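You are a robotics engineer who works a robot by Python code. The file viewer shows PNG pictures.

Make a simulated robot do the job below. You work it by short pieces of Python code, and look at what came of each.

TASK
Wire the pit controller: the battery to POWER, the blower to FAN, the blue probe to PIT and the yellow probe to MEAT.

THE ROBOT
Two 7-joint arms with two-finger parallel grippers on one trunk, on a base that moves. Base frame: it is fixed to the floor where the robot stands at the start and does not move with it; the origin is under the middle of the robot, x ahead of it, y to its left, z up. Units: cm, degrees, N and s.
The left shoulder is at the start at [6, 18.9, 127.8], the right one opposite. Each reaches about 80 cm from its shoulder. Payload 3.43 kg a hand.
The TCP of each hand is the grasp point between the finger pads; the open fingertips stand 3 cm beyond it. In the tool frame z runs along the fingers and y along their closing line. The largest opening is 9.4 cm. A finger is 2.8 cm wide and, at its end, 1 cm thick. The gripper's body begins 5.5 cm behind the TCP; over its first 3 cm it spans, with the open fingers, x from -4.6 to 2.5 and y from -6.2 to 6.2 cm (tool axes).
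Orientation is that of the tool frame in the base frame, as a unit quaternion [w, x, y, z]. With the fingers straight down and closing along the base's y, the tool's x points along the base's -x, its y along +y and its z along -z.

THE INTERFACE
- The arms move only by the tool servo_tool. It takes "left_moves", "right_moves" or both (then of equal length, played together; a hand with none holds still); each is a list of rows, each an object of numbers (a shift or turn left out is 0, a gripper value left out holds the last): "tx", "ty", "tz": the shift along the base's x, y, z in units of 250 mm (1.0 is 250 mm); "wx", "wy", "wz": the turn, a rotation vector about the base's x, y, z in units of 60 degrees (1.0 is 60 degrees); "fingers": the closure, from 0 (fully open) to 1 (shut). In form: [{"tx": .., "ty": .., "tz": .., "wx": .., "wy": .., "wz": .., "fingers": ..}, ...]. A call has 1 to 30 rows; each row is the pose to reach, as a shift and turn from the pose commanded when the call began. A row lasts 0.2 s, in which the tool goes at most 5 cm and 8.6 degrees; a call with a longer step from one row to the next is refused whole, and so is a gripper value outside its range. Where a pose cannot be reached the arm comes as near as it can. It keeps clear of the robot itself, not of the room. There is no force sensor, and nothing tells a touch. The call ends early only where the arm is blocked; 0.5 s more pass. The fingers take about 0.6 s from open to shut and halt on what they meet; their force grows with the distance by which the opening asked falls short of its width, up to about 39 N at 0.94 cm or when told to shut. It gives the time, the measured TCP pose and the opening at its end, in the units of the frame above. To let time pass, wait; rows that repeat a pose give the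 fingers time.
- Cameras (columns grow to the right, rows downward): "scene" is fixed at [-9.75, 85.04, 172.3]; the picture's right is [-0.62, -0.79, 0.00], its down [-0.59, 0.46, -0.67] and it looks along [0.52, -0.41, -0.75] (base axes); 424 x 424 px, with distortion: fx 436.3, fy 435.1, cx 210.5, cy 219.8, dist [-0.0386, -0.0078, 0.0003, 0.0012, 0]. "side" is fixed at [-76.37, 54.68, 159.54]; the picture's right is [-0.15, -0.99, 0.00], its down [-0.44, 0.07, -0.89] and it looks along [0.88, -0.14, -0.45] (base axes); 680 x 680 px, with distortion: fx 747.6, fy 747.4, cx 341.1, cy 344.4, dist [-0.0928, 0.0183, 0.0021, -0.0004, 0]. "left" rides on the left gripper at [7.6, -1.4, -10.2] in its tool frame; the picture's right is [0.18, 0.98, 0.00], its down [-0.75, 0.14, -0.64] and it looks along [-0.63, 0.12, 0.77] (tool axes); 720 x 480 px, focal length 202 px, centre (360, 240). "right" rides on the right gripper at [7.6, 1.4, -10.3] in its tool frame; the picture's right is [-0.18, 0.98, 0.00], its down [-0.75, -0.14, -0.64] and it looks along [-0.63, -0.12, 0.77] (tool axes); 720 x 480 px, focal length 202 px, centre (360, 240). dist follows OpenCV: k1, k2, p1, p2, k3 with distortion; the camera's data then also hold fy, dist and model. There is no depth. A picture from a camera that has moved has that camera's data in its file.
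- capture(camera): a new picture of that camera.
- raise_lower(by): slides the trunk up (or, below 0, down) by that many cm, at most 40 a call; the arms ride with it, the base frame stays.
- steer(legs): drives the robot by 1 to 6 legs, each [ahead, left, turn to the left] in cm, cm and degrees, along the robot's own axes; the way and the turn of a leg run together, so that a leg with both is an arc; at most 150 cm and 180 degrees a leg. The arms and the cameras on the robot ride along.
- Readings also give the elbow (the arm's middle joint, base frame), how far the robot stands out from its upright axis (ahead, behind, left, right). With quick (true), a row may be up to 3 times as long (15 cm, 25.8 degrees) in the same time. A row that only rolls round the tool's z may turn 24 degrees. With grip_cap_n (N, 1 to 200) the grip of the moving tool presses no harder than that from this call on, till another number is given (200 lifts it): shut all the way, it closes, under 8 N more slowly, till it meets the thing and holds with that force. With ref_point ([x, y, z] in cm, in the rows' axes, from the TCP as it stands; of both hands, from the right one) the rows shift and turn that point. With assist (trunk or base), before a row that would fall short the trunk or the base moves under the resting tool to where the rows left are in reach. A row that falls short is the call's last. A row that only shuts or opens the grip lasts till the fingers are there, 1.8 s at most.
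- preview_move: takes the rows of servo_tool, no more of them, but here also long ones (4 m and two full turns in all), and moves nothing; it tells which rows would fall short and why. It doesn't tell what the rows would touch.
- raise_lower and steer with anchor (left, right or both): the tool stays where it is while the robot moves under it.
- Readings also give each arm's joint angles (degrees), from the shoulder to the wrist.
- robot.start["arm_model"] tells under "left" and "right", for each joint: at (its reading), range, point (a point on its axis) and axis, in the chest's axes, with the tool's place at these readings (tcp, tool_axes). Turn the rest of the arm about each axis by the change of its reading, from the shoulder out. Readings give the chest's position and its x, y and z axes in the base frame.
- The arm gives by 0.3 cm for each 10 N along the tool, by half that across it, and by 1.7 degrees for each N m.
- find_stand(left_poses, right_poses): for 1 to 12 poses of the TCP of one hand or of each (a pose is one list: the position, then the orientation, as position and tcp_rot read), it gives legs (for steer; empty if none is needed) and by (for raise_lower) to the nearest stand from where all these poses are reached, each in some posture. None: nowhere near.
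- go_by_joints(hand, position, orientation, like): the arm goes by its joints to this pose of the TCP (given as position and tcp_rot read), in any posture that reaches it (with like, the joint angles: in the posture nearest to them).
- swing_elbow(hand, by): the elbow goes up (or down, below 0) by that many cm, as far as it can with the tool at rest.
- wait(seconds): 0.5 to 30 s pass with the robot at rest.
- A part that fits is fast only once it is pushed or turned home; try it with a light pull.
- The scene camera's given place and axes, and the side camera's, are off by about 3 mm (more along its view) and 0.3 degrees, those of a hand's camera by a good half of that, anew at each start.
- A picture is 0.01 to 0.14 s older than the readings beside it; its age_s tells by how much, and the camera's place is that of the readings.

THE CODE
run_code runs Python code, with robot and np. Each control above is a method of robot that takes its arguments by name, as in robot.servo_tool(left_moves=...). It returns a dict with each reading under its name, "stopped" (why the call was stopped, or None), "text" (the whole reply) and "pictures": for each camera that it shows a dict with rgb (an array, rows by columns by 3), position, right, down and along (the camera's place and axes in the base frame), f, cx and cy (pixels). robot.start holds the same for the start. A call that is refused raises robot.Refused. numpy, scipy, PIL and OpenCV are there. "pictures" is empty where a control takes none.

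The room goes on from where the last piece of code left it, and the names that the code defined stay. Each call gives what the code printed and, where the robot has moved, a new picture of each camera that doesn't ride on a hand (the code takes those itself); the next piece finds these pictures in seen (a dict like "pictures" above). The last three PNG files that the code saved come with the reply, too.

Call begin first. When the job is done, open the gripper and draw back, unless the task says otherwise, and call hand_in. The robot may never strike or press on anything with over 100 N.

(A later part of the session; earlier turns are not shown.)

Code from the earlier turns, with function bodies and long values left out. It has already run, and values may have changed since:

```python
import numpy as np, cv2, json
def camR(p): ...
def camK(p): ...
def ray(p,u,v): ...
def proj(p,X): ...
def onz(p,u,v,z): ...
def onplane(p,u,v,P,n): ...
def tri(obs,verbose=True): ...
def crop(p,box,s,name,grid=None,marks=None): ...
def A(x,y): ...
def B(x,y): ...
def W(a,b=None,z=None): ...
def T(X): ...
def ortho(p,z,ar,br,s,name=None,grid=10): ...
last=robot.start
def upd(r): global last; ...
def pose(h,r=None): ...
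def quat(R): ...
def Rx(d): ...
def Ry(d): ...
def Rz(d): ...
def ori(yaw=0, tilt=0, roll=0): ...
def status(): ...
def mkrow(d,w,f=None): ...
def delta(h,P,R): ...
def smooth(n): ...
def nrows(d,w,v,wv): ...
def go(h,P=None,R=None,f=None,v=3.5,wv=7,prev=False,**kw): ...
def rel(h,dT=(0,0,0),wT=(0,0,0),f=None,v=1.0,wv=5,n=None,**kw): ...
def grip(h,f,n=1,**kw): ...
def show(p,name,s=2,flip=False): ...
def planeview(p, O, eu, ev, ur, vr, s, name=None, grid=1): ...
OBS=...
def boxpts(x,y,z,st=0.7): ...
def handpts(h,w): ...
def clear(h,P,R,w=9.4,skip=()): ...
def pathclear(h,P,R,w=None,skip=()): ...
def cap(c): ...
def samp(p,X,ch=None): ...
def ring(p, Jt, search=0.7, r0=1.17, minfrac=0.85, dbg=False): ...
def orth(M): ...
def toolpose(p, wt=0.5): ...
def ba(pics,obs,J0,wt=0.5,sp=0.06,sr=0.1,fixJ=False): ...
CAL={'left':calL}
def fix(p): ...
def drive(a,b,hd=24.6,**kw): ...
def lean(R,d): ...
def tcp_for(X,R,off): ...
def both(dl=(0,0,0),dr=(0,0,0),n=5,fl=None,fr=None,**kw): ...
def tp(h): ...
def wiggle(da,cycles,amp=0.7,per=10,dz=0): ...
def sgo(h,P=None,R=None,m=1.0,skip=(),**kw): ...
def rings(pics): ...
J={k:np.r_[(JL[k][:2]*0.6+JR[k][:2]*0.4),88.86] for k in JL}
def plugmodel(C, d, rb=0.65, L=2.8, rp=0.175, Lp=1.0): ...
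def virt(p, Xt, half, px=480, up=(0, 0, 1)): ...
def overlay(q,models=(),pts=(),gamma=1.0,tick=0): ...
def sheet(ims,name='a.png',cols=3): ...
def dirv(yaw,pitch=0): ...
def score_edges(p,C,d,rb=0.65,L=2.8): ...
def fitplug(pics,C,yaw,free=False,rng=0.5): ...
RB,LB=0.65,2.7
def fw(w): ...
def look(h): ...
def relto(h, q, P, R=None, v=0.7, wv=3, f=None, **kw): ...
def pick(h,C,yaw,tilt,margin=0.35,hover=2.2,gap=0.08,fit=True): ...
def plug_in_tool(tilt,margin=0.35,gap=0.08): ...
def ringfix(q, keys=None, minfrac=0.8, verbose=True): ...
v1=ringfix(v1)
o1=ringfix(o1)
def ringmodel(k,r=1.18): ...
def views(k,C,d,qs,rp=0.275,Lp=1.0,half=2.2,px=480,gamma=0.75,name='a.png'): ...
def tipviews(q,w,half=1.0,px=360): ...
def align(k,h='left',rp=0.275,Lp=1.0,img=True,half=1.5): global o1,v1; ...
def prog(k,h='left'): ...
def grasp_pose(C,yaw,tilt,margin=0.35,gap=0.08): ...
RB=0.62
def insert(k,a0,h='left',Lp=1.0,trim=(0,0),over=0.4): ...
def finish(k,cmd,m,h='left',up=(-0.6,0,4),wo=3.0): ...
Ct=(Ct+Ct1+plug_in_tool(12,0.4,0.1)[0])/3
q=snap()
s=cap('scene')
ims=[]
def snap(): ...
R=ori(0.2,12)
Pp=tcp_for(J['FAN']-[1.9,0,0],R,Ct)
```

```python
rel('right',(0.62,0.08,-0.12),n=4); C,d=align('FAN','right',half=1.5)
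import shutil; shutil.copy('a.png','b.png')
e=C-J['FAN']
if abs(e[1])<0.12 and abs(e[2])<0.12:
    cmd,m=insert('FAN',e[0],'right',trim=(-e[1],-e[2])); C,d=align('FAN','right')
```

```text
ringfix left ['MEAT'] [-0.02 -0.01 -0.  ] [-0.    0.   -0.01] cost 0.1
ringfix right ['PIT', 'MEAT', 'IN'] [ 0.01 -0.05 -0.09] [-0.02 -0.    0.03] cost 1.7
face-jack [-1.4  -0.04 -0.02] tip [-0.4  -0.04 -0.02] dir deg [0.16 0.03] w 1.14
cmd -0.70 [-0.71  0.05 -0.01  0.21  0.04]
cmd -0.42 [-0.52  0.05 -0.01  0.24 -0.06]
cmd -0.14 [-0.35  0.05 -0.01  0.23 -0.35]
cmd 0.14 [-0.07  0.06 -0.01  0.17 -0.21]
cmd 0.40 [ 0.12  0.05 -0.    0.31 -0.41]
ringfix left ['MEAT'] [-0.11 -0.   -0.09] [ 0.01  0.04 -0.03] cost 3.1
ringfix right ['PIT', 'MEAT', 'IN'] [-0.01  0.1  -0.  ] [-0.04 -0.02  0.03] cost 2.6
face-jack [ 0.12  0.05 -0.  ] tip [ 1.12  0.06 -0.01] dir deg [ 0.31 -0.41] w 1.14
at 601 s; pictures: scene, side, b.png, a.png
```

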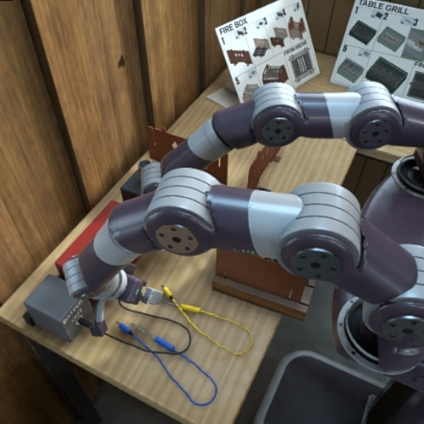

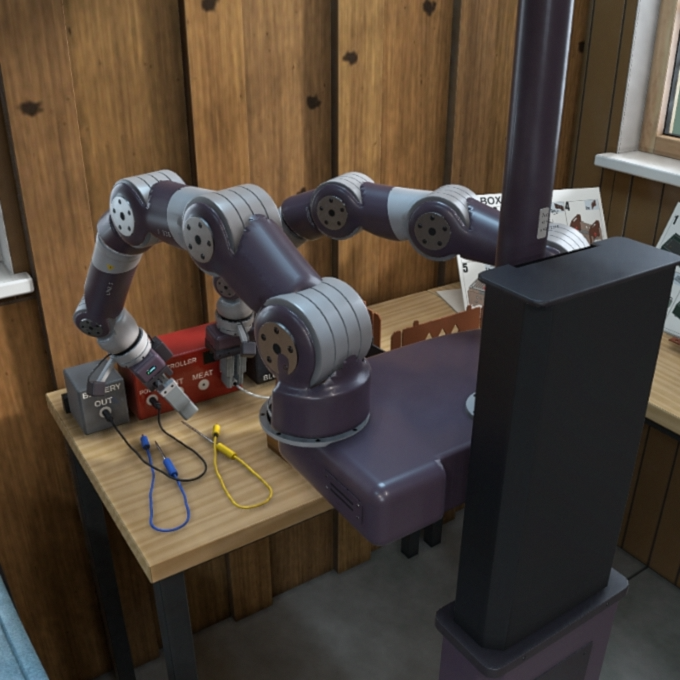

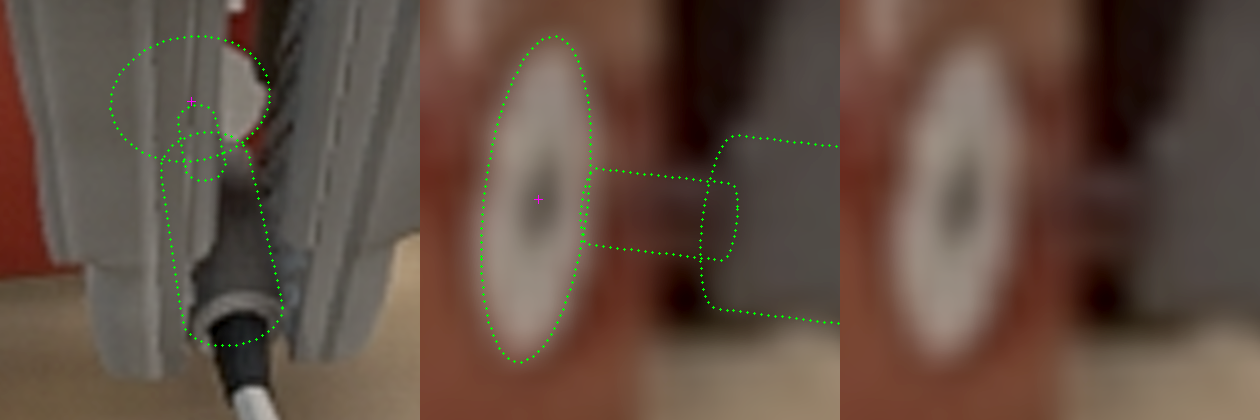

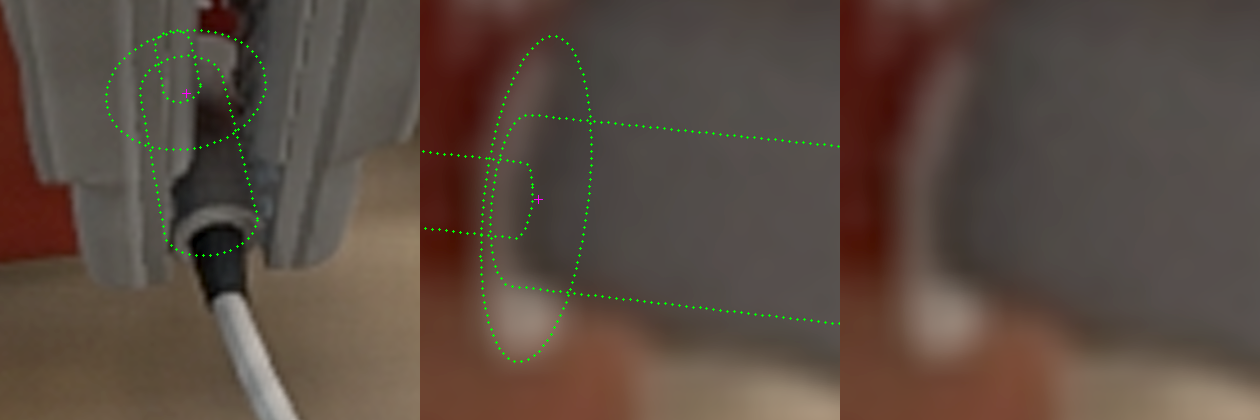

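```python
rel('right',(0.12,0,0),n=3); cmd+=0.12; m=prog('FAN','right'); print(cmd,m)
finish('FAN',cmd,m,'right')
```

```text
0.52 [ 0.13  0.05 -0.    0.24 -0.39]
push [ 0.13  0.05 -0.    0.24 -0.4 ]
light pull [0.12 0.05 0.   0.28 0.21]
push again [ 0.12  0.05 -0.    0.13 -0.35]
at 612 s; pictures: scene, side, a.png
```

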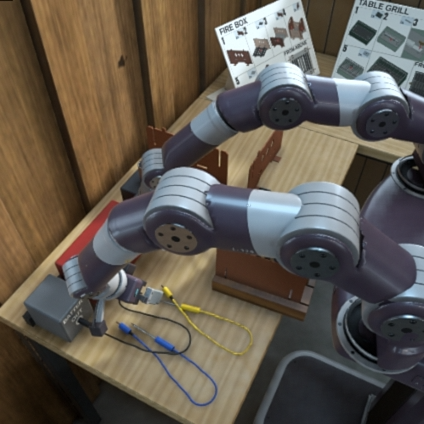

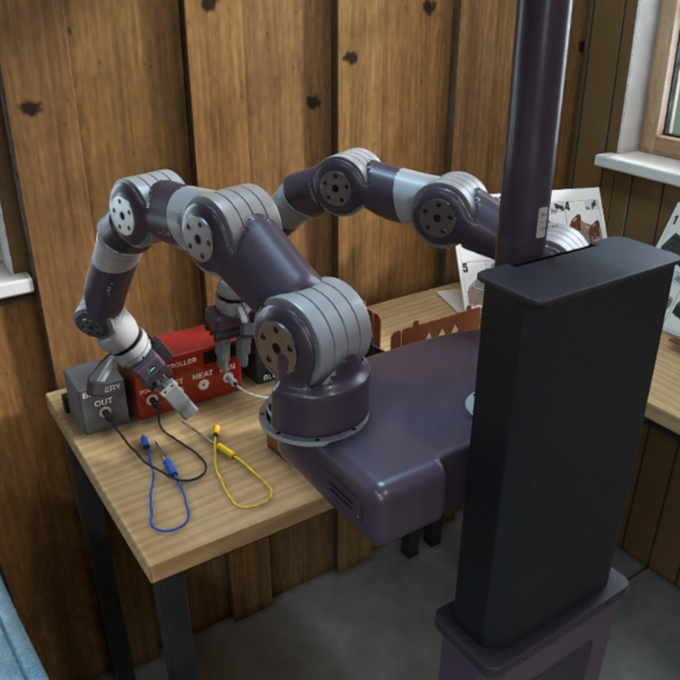

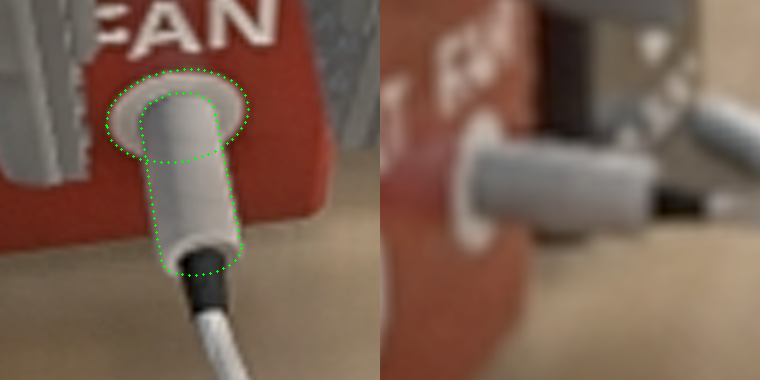

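```python
sgo('left',[63,47,104],ori(-88,22),m=0.6)
sgo('right',[66,28,106],ori(0,10),m=0.5,f=0); sgo('right',[62,14,110],ori(0,-5)); q=look('right')
sgo('right',[62,16,108],ori(-60,0)); q2=look('right'); status()
a=ortho(q,85.6,(44,74),(2,34),18,None,2); b=ortho(q2,85.6,(44,74),(2,34),18,None,2); sheet([a,b])
```

```text
left T [ 62.89  47.09 103.94] z [ 0.01 -0.38 -0.92] y [ 1.    0.04 -0.  ] w 9.39 j [14.9, 38.6, 22.9, 75.7, 28.2, 51.4, -122.1]
right T [ 62.09  16.11 107.95] z [-0. -0. -1.] y [ 0.87  0.5  -0.  ] w 9.38 j [-13.8, 38.3, 7.5, 87.5, -0.1, 46.6, 73.8]
base [11.65 24.11] 24.5 chest z 123.69 clock 619.8 01:53
at 620 s; pictures: scene, side, a.png
```

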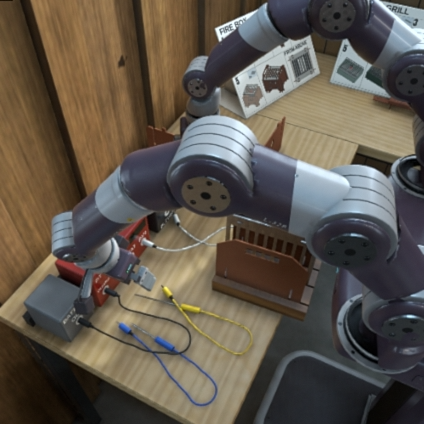

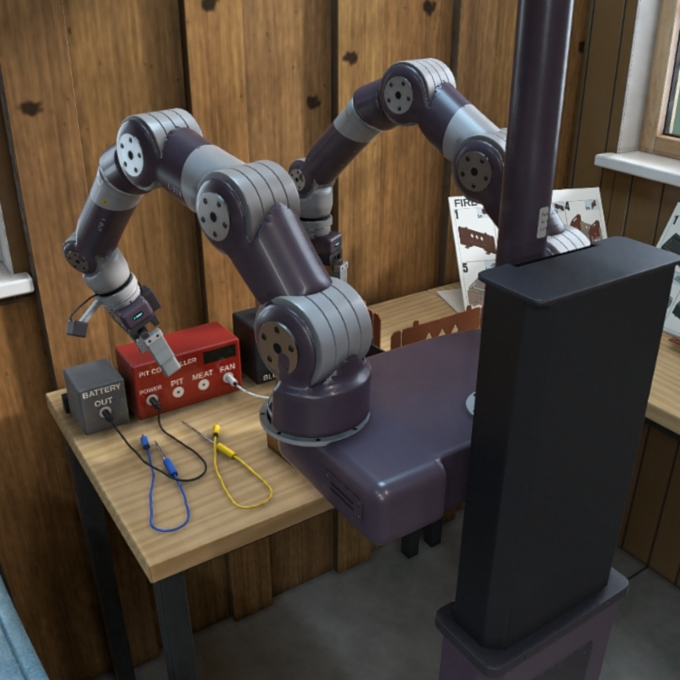

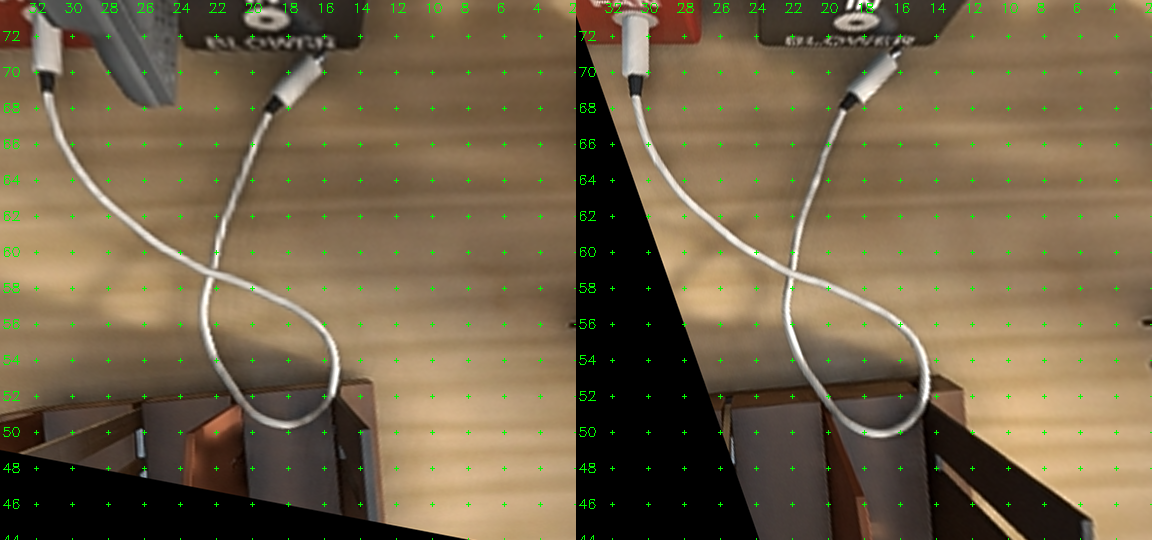

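```python
R=ori(-4,0); P=np.array([65.8,19.75,88.1]); print(clear('right',P,R,2.6))
sgo('right',P+[0,0,14],R,f=fw(2.6)); sgo('right',P+[0,0,2],R,v=1.5,m=0.5); q=look('right')
a=ortho(q,85.5,(60,72),(14,26),35,None,1)
sheet([a,overlay(virt(fix(cap('left')),[66,20,86],6,420),pts=[[67.2,19.3,85.5],[64.4,20.3,85.4]])]); print(T(q['tp']))
```

```text
[(0.1, 'finger', 'table'), (0.31, 'body', 'blower'), (1.63, 'body', 'ctl')]
[65.73 19.68 90.2 ]
at 625 s; pictures: scene, side, a.png
```

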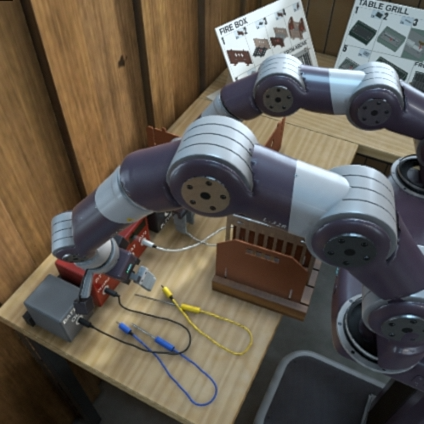

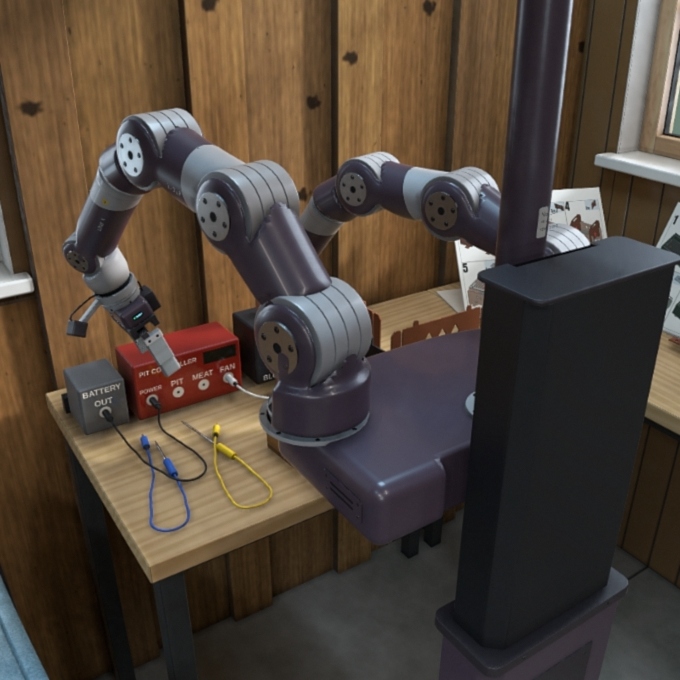

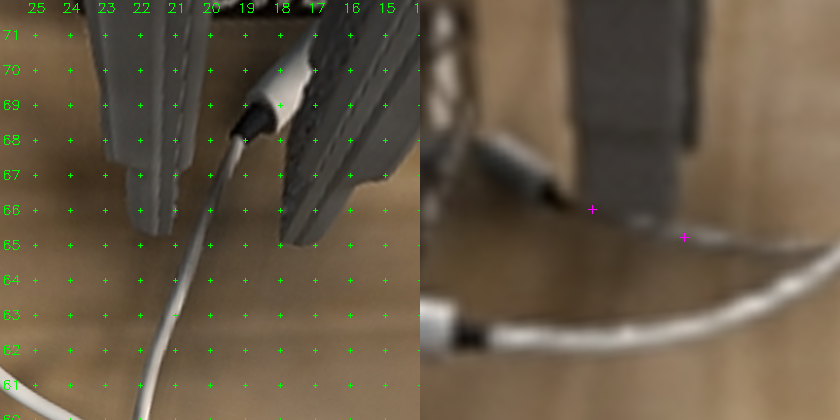

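```python
relto('right',q,[65.6,20.05,88.12],R,v=0.5); grip('right',1,grip_cap_n=15); upd(robot.wait(seconds=0.5)); print(last['right_width'])
ims=[]
def snap(X=[66,14,88],half=10):
    q=fix(cap('left')); ims.append(overlay(virt(q,X,half,340))); return q
rel('right',(-0.8,0,5.5),v=0.8); snap(); print(last['right_width'])
sgo('right',[66.3,9.5,94.5],ori(0,0),v=0.8,m=0.5); upd(robot.wait(seconds=1.5)); snap(); q=look('right'); status()
ims.append(overlay(virt(q,[67,9.5,88],7,340))); sheet(ims)
```

```text
0.33
0.33
left T [ 62.91  47.08 103.94] z [ 0.01 -0.38 -0.92] y [ 1.    0.04 -0.  ] w 9.39 j [14.9, 38.5, 23.0, 75.8, 28.2, 51.4, -122.1]
right T [66.24  9.38 94.55] z [ 0.  0. -1.] y [0.01 1.   0.  ] w 0.33 j [-5.1, 57.4, 12.2, 72.8, 0.3, 37.5, 5.4]
base [11.65 24.11] 24.5 chest z 123.69 clock 637.9 01:55
at 638 s; pictures: scene, side, a.png
```

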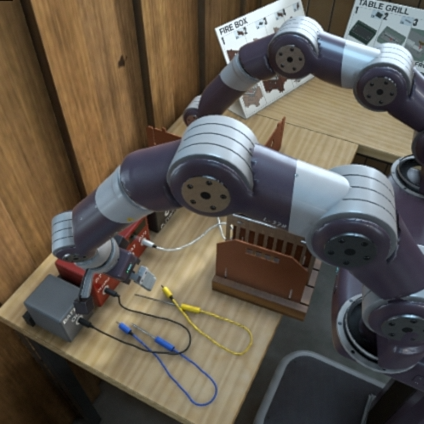

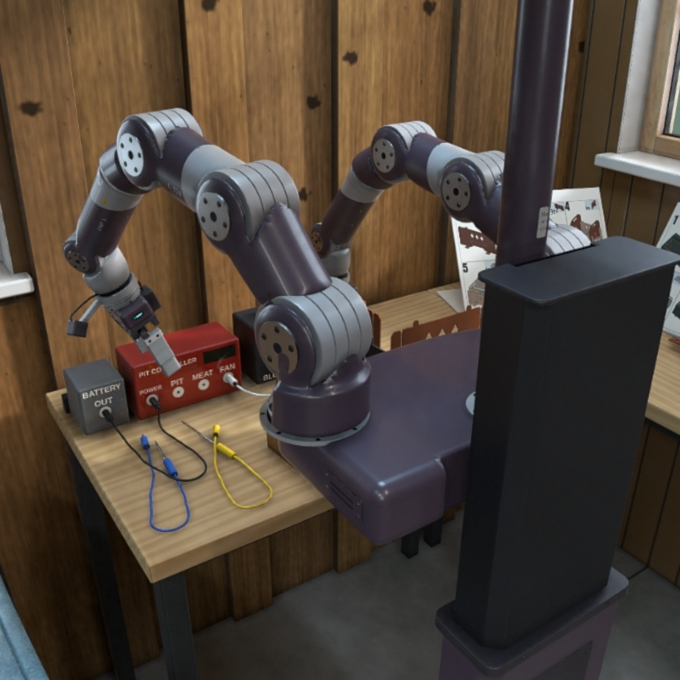

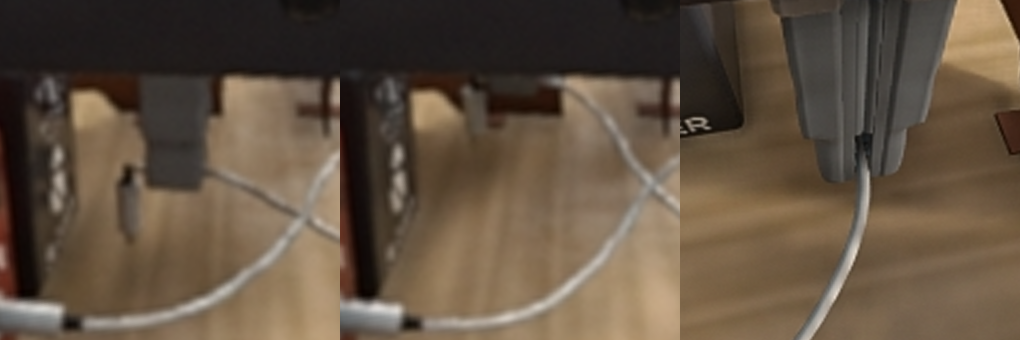

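```python
relto('right',q,[66.3,8.8,92.1],ori(0,0),v=0.4); upd(robot.wait(seconds=1))
print(clear('right',[61.9,8.8,88.25],ori(0,0),0.4))
rows=[mkrow(W(-4.45*np.sin(t),0,-(1-np.cos(t))*4.5),np.zeros(3)) for t in np.radians(np.linspace(6,82,16))]
upd(robot.servo_tool(right_moves=rows)); ims=[]; snap([64,10,87],10)
grip('right',fw(2.0),n=4); rel('right',(1,0,5),v=1); sgo('right',[64,9,102],ori(0,0),f=0); q=look('right')
ims.append(cv2.resize(ortho(q,85.6,(52,74),(0,22),20,None,2),(340,340))); sheet(ims)
```

```text
[(0.25, 'finger', 'table'), (0.8, 'cam', 'plates'), (0.91, 'body', 'stand2')]
Traceback (most recent call last):
  File "code86", line 6, in <module>
    grip('right',fw(2.0),n=4); rel('right',(1,0,5),v=1); sgo('right',[64,9,102],ori(0,0),f=0); q=look('right')
                                                         ~~~^^^^^^^^^^^^^^^^^^^^^^^^^^^^^^^^^
  File "code36", line 4, in sgo
    if c[0]<m: raise RuntimeError('too close %s'%(c,))
               ^^^^^^^^^^^^^^^^^^^^^^^^^^^^^^^^^^^^^^^
RuntimeError: too close (0.69, 'cam', 'plates')
at 647 s; pictures: scene, side
```

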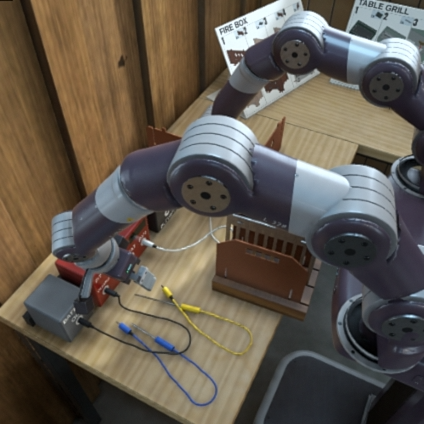

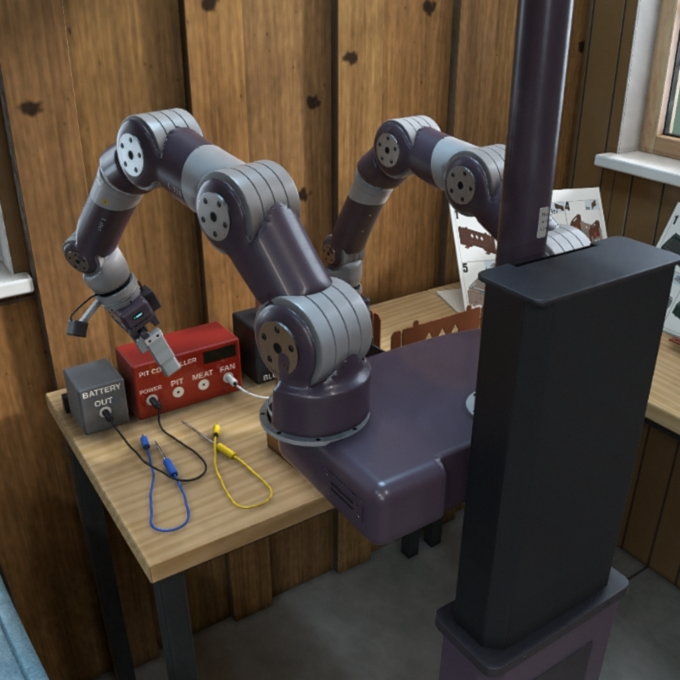

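```python
sgo('right',[65,9,102],ori(0,0),f=0,m=0.5); q=look('right')
ims.append(cv2.resize(ortho(q,85.6,(52,76),(0,24),20,None,2),(340,340))); ims.append(overlay(virt(fix(cap('left')),[60,16,88],14,340))); sheet(ims); ortho(q,85.6,(52,76),(0,24),20,'b.png',2)
```

```text
at 649 s; pictures: scene, side, a.png, b.png
```

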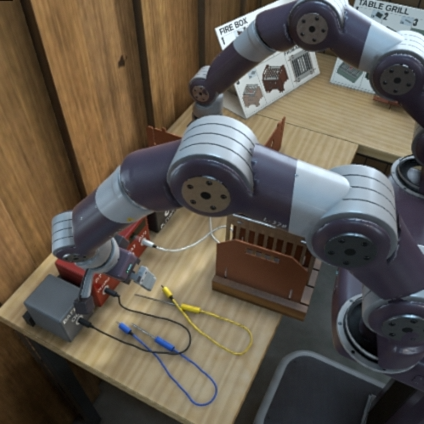

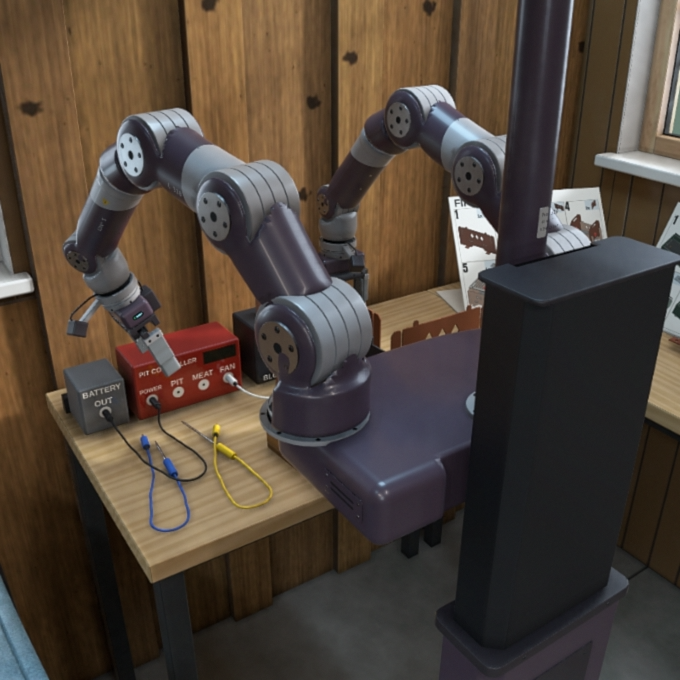

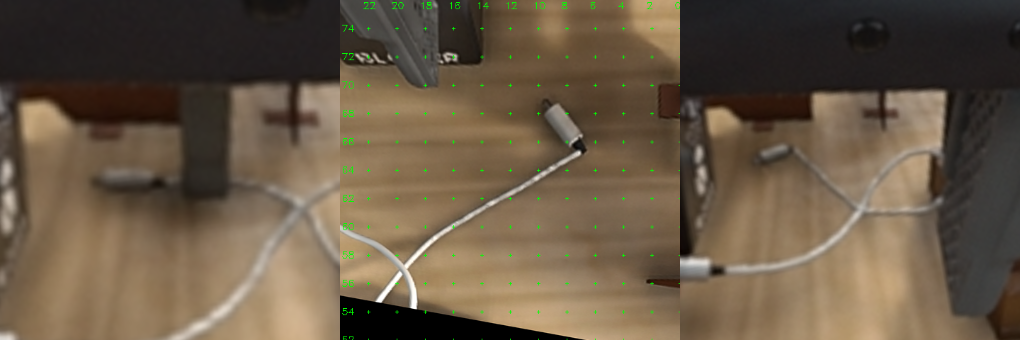

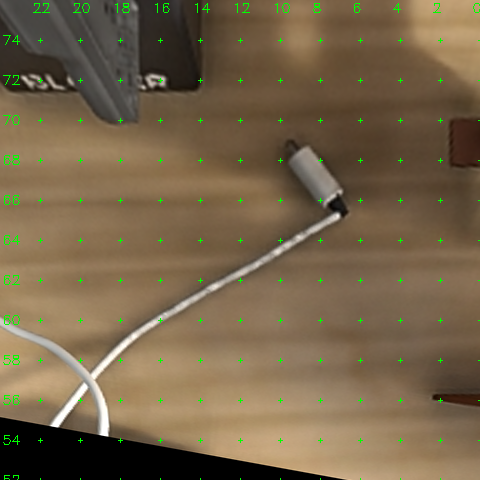

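```python
x=fitplug([q],[68.2,9.0,85.62],36,rng=0.3); print(x)
print('plate 2 end',T(onz(q,*proj(q,W(56.15,2.4,85.6)),85.0)))
_hp=handpts
def handpts(h,w):
    p=_hp(h,w); Rc=CAL[h][1]; c=CAL[h][0]-Rc[2]*1.4
    p['cam']=np.vstack([boxpts((-1.7,1.7),(-1.7,1.7),(-1.7,1.7),0.6)@Rc+c,boxpts((4,8),(c[1]-1.2,c[1]+1.2),(-15,-11.5),1)]); return p
OBS['stand2']=[55.9,56.7,-25,2.5,84,98.6]; OBS['stand1']=[63.2,90,-0.9,-0.2,84,99.2]
mid=np.array([x[0],x[1],85.62])-1.35*dirv(x[2])
for yw in(15,20,24,28,32):
  for tl in(12,14):
    P,R=grasp_pose(mid+1.35*dirv(yw),yw,tl,0.45,0.15); print(yw,tl,P,clear('right',P,R,3.4,skip=('table',)))
```

```text
[68.24  9.08 37.94]
plate 2 end [56.13  2.22 85.  ]
15 12 [66.15  7.87 88.38] [(0.83, 'body', 'stand1'), (2.57, 'cam', 'stand2'), (3.35, 'body', 'blower')]
15 14 [66.06  7.85 88.4 ] [(0.84, 'body', 'stand1'), (2.48, 'cam', 'stand2'), (3.19, 'body', 'stand2')]
20 12 [66.19  7.78 88.38] [(0.31, 'body', 'stand1'), (1.54, 'cam', 'stand2'), (3.71, 'body', 'blower')]
20 14 [66.1   7.75 88.4 ] [(0.28, 'body', 'stand1'), (1.44, 'cam', 'stand2'), (3.39, 'body', 'stand2')]
24 12 [66.22  7.71 88.38] [(0.0, 'body', 'stand1'), (0.7, 'cam', 'stand2'), (3.97, 'finger', 'stand1')]
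24 14 [66.14  7.68 88.4 ] [(0.0, 'body', 'stand1'), (0.62, 'cam', 'stand2'), (3.53, 'body', 'stand2')]
28 12 [66.26  7.65 88.38] [(0.0, 'body', 'stand1'), (0.0, 'cam', 'stand2'), (3.84, 'finger', 'stand1')]
28 14 [66.18  7.6  88.4 ] [(0.0, 'body', 'stand1'), (0.0, 'cam', 'stand2'), (3.52, 'body', 'stand2')]
32 12 [66.3   7.58 88.38] [(0.0, 'body', 'stand1'), (0.0, 'cam', 'stand2'), (3.74, 'finger', 'stand1')]
32 14 [66.23  7.54 88.4 ] [(0.0, 'body', 'stand1'), (0.0, 'cam', 'stand2'), (3.57, 'body', 'stand2')]
at 649 s; pictures: none, as the robot has not moved
```

```python
Cw=np.array([68.3,9.0,85.62]); P,R=grasp_pose(Cw,12,13,0.45,0.13); print(P,clear('right',P,R,5.4))
sgo('right',P+[0,0,9],R,f=fw(5.4),m=0.8); sgo('right',P+[0,0,2],R,v=1.2,m=0.8); q=look('right'); relto('right',q,P,R,v=0.5)
ims=[]; 
for w in(5.4,3.6,2.4,1.7):
    rel('right',f=fw(w),n=4,grip_cap_n=6); q=look('right'); print(last['right_width']); ims.append(overlay(virt(q,T(q['tp']+q['tR']@[0,0,2.5]),4,320)))
sheet(ims,cols=4)
```

```text
[65.89  8.38 88.37] [(0.13, 'finger', 'table'), (1.64, 'body', 'stand1'), (3.22, 'body', 'stand2')]
5.41
3.58
2.91
1.69
at 663 s; pictures: scene, side, a.png
```

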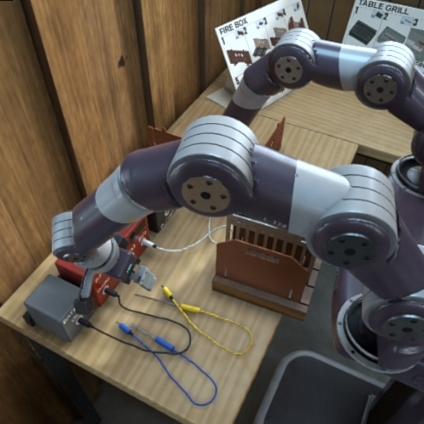

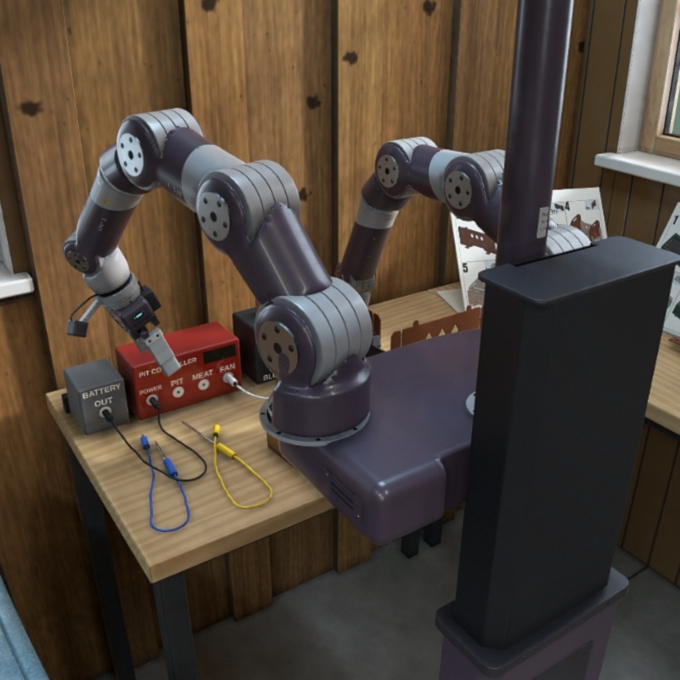

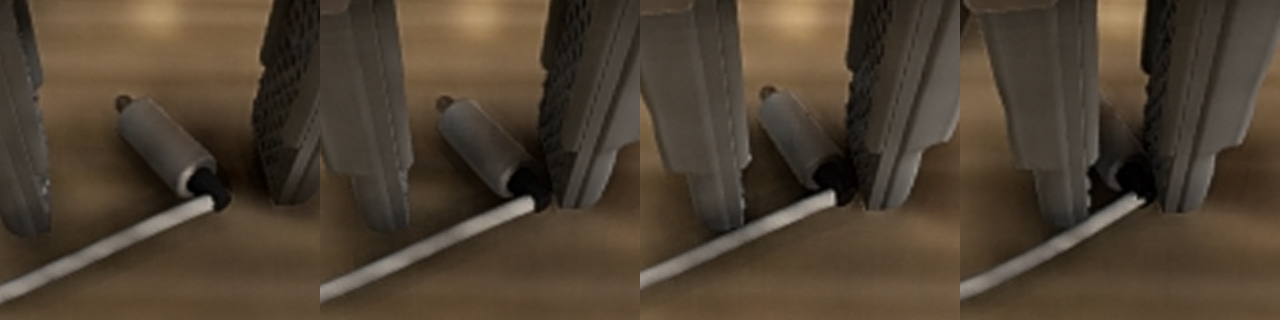

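```python
grip('right',1,grip_cap_n=200); q2=look('right'); print(last['right_width'])
Ct,dt=plug_in_tool(13,0.55,0.13); print(Ct)
rel('right',(0.5,0.5,4),v=0.8)
R=ori(0.2,13); Pp=tcp_for(J['IN']-[2.0,0,0],R,Ct); print(clear('right',Pp,R,1.2),clear('right',Pp+[2,0,0],R,1.2))
sgo('right',[67,12,93],ori(4,13),v=1,m=0.6); sgo('right',Pp+[0,0,0.7],R,v=1,m=0.6); sgo('right',Pp,R,v=0.5,m=0.5)
sgo('left',[63.8,37,101],ori(-88,26),m=0.8); sgo('left',[63.9,34.5,94.5],ori(-88,28),v=1.2,m=0.7)
C,d=align('IN','right',half=1.8)
```

```text
1.15
[-1.91  0.1   3.23]
[(0.76, 'cam', 'plates'), (1.36, 'body', 'blower'), (2.49, 'finger', 'blower')] [(0.3, 'body', 'blower'), (0.49, 'finger', 'blower'), (2.18, 'body', 'chimney')]
ringfix left ['PIT', 'MEAT', 'IN'] [-0.11 -0.02  0.06] [-0.01 -0.    0.08] cost 6.2
ringfix right ['PIT', 'MEAT'] [-0.01 -0.02 -0.14] [-0.05 -0.   -0.04] cost 3.8
face-jack [-2.07 -0.08 -0.09] tip [-1.07 -0.07 -0.09] dir deg [0.48 0.08] w 1.14
at 676 s; pictures: scene, side, a.png
```

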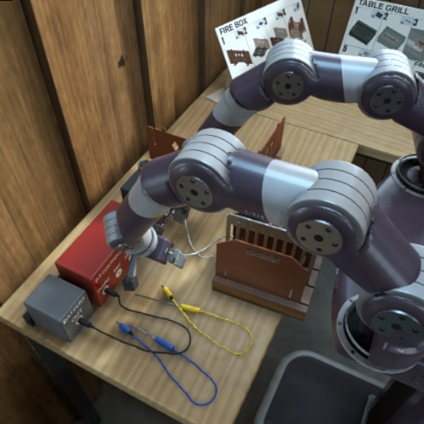

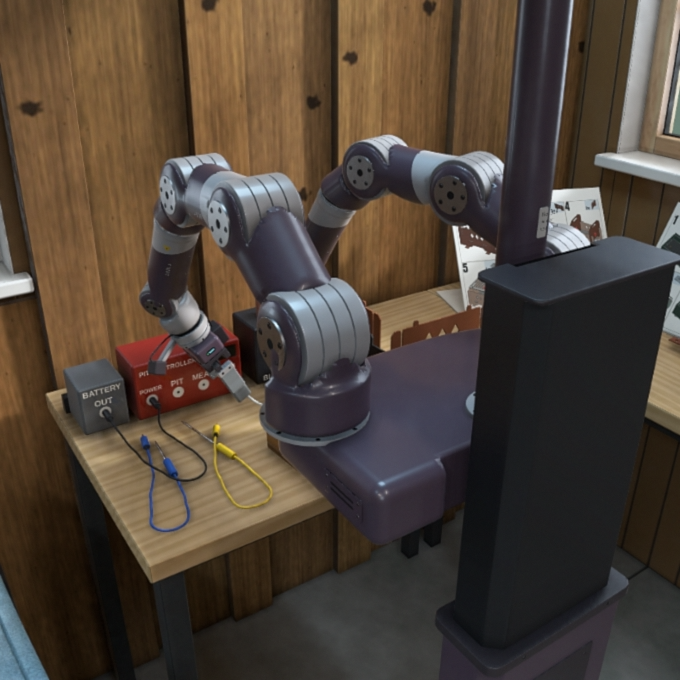

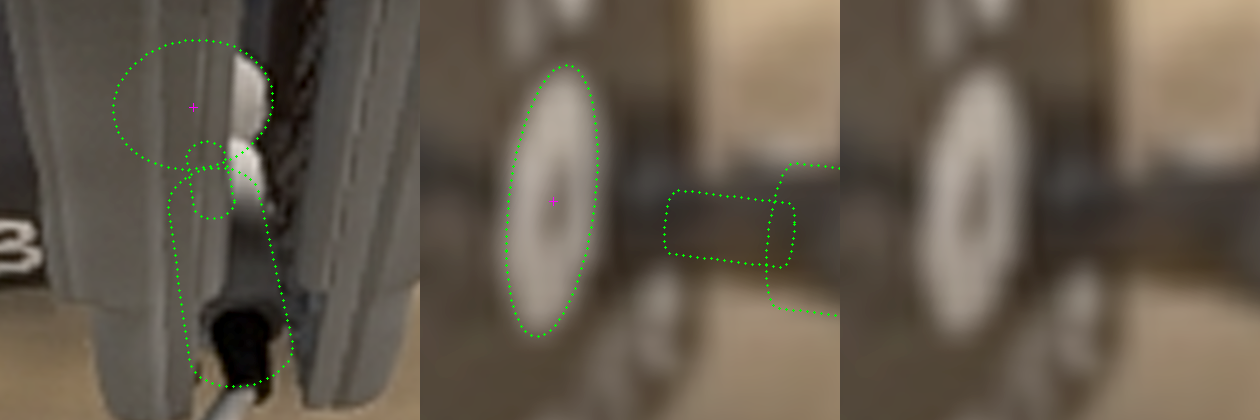

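```python
rel('right',(-0.6,0,0),n=3); rel('right',(0,-9,0.6),v=1); rel('right',(0,0,-0.6),n=2)
sgo('left',[63.9,25,94.5],ori(-88,28),v=1.2,m=0.7)
va=look('left'); oa=fix(cap('right'))
sgo('left',[63.9,25.5,100],ori(-88,15),v=1.2,m=0.7); vb=look('left')
Ct=Ct+0.65*dt+np.array([0,0,-0.08])
C=T(oa['tp']+oa['tR']@Ct); d=T(oa['tR']@dt); M=plugmodel(C,d,RB,LB,0.275,1.0)
sheet([overlay(virt(k,C-[0.3,0,0],2.2,420),M,gamma=0.8) for k in(oa,va,vb)]+[overlay(virt(k,C-[0.3,0,0],2.2,420),gamma=0.8) for k in(oa,va,vb)])
```

```text
at 686 s; pictures: scene, side, a.png
```

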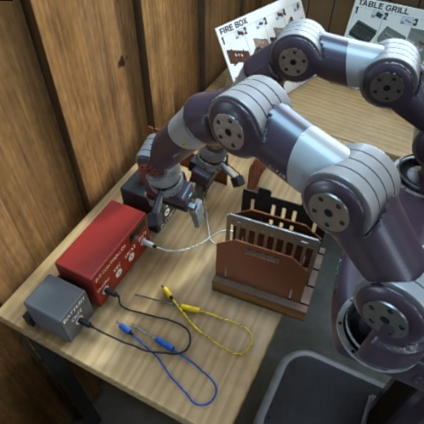

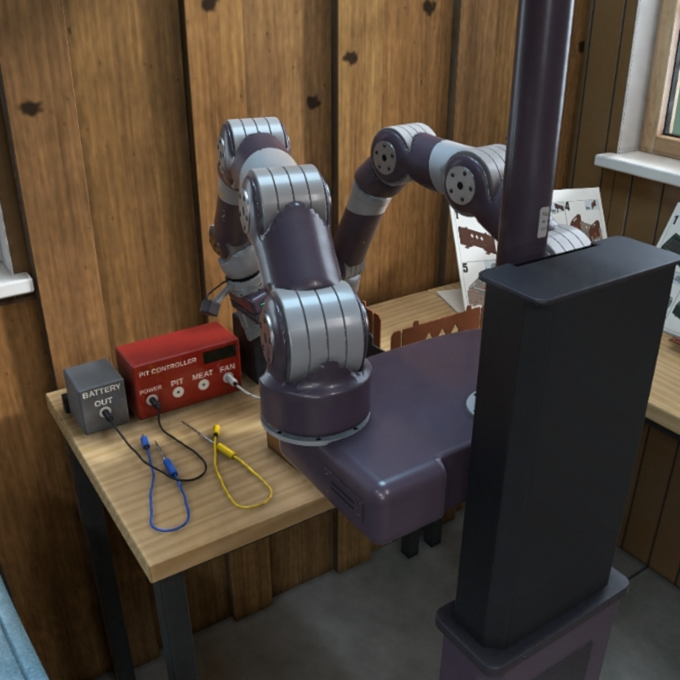

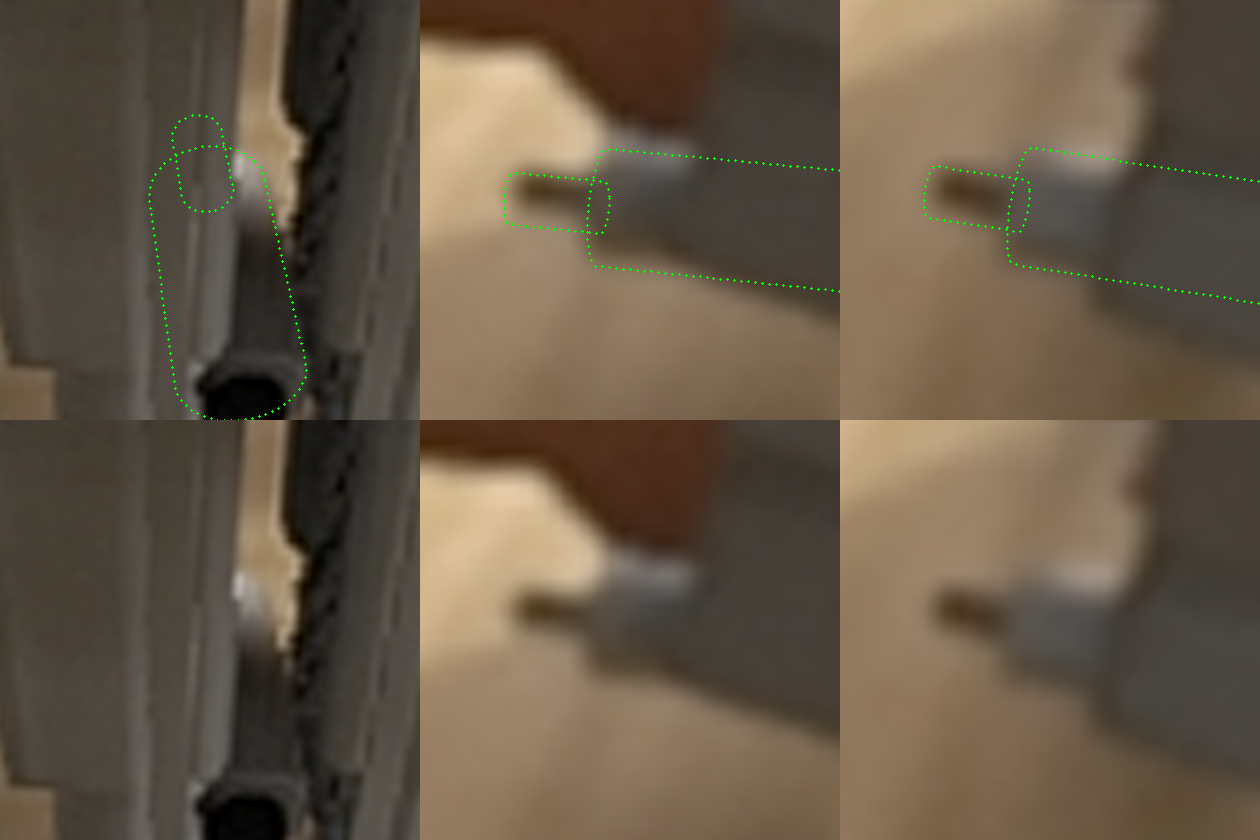

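```python
Ct=Ct+np.array([0,0,-0.04]); print(Ct)
sgo('left',[63.9,35,100],ori(-88,20),v=1.5,m=0.7); sgo('left',[63.9,34,93.5],ori(-88,30),v=1.2,m=0.7)
R=ori(0,13); Pp=tcp_for(J['IN']-[1.9,0,0],R,Ct); print(Pp,clear('right',Pp,R,1.2))
sgo('right',Pp+[0.2,0,0.5],R,v=1,m=0.3); sgo('right',Pp,R,v=0.4,m=0.3)
C,d=align('IN','right',img=False); e=C-J['IN']; rel('right',(-1.4-e[0],-e[1],-e[2]),n=4); C,d=align('IN','right')
```

```text
[-2.54  0.1   3.26]
[66.34 18.87 91.46] [(0.24, 'cam', 'plates'), (1.85, 'body', 'blower'), (3.02, 'finger', 'blower')]
Traceback (most recent call last):
  File "code92", line 5, in <module>
    sgo('right',Pp+[0.2,0,0.5],R,v=1,m=0.3); sgo('right',Pp,R,v=0.4,m=0.3)
    ~~~^^^^^^^^^^^^^^^^^^^^^^^^^^^^^^^^^^^^
  File "code36", line 4, in sgo
    if c[0]<m: raise RuntimeError('too close %s'%(c,))
               ^^^^^^^^^^^^^^^^^^^^^^^^^^^^^^^^^^^^^^^
RuntimeError: too close (0.21, 'cam', 'plates')
at 690 s; pictures: scene, side
```

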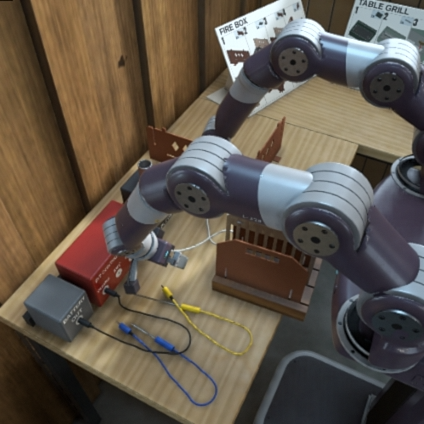

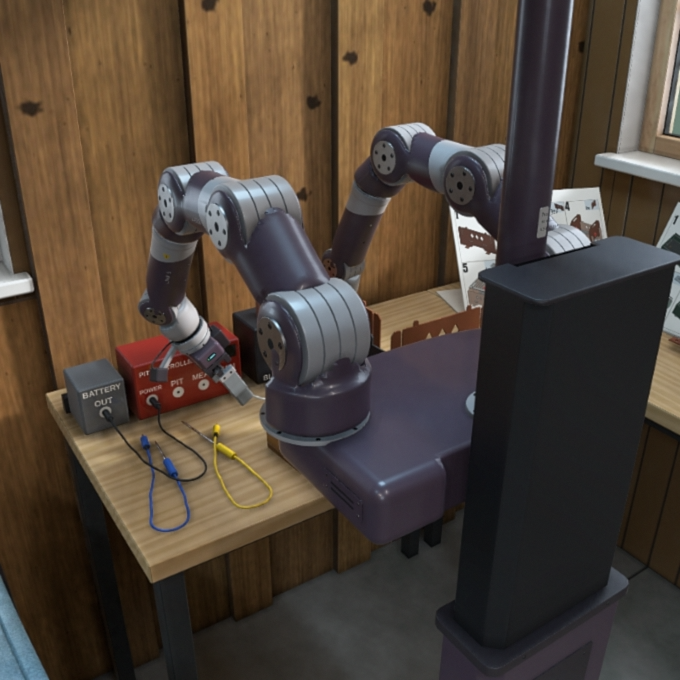

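```python
Pp=tcp_for(J['IN']-[1.5,0,0],R,Ct)
q=look('right'); P0=T(q['tp']); relto('right',q,[Pp[0],P0[1],Pp[2]+0.2],R,v=0.4); print(tp('right'),clear('right',tp('right'),R,1.2),clear('right',Pp,R,1.2))
rel('right',(0,Pp[1]-P0[1],-0.2),v=0.8)
C,d=align('IN','right',img=False); e=C-J['IN']; rel('right',(-1.4-e[0],-e[1],-e[2]),n=4); C,d=align('IN','right')
```

```text
[66.86 10.   91.66] [(1.27, 'cam', 'plates'), (1.41, 'body', 'blower'), (3.42, 'finger', 'table')] [(0.64, 'cam', 'plates'), (1.45, 'body', 'blower'), (2.62, 'finger', 'blower')]
ringfix left ['PIT', 'MEAT', 'IN'] [-0.08  0.02 -0.04] [0.03 0.03 0.06] cost 3.5
ringfix right ['PIT', 'FAN'] [ 0.    0.02 -0.04] [-0.02 -0.01 -0.01] cost 0.4
face-jack [-1.55  0.01 -0.02] tip [-0.55  0.01 -0.02] dir deg [-0.08  0.04] w 1.14
ringfix left ['PIT', 'MEAT', 'IN'] [-0.08  0.02 -0.04] [0.02 0.02 0.06] cost 3.4
ringfix right ['PIT'] [-0.07  0.02 -0.07] [-0.04 -0.    0.04] cost 1.8
face-jack [-1.43  0.01  0.01] tip [-0.43  0.01  0.01] dir deg [-0.05  0.02] w 1.14
at 696 s; pictures: scene, side, a.png
```

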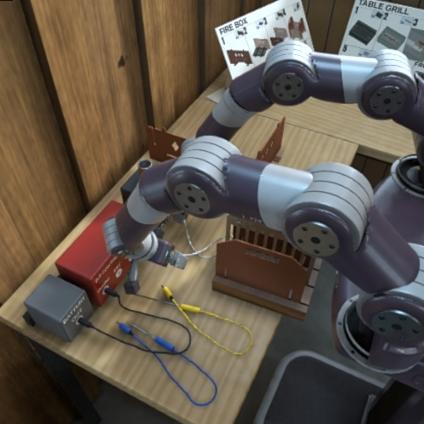

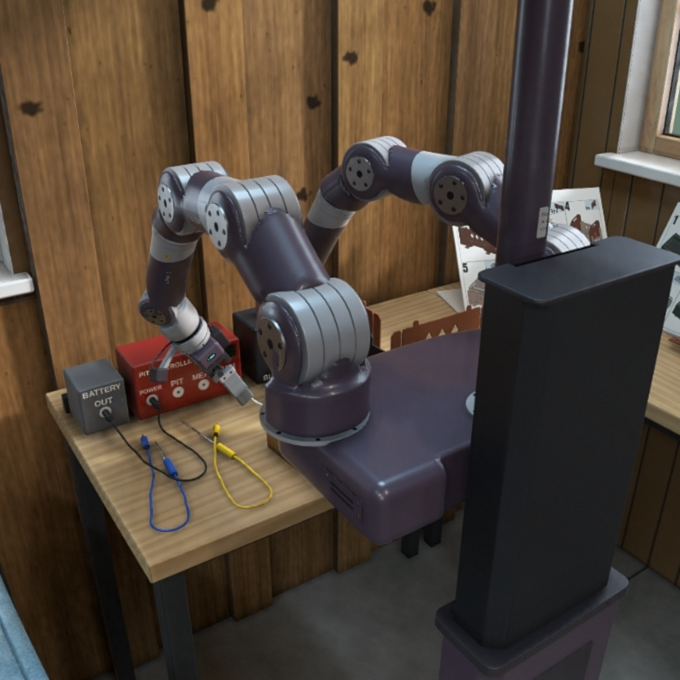

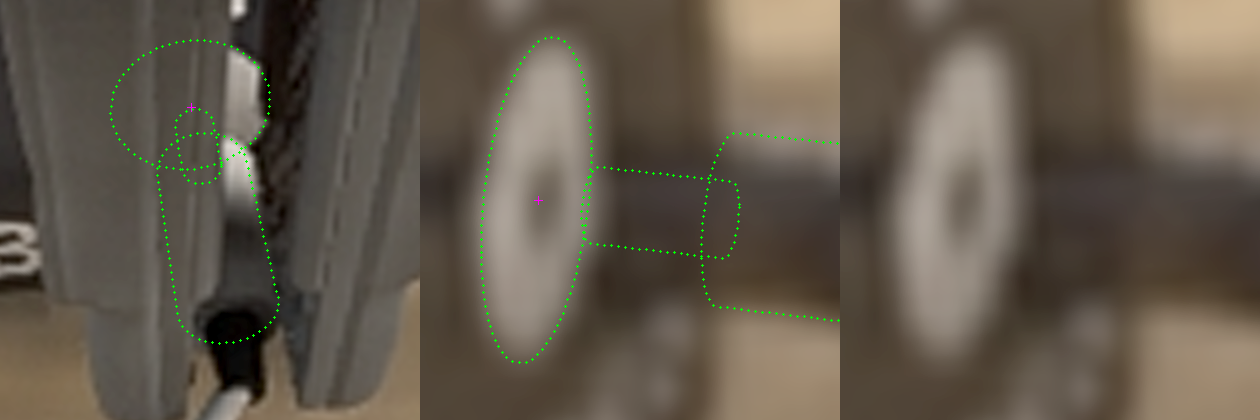

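```python
cmd,m=insert('IN',-1.43,'right',trim=(-0.01,-0.06)); C,d=align('IN','right')
```

```text
cmd -0.70 [-0.74  0.01 -0.12  0.05 -0.17]
cmd -0.42 [-0.62  0.05 -0.14  0.05 -0.16]
cmd -0.14 [-0.47  0.01 -0.1  -0.07 -0.35]
cmd 0.14 [-0.16  0.05 -0.14 -0.07 -0.41]
cmd 0.40 [ 0.03  0.04 -0.13 -0.06 -0.62]
ringfix left ['PIT', 'MEAT'] [-0.15  0.07 -0.07] [-0.    0.03 -0.01] cost 4.7
ringfix right ['PIT', 'FAN'] [ 0.03 -0.04 -0.05] [-0.02 -0.01 -0.03] cost 0.9
face-jack [ 0.03  0.05 -0.13] tip [ 1.03  0.04 -0.14] dir deg [-0.08 -0.62] w 1.14
at 705 s; pictures: scene, side, a.png
```

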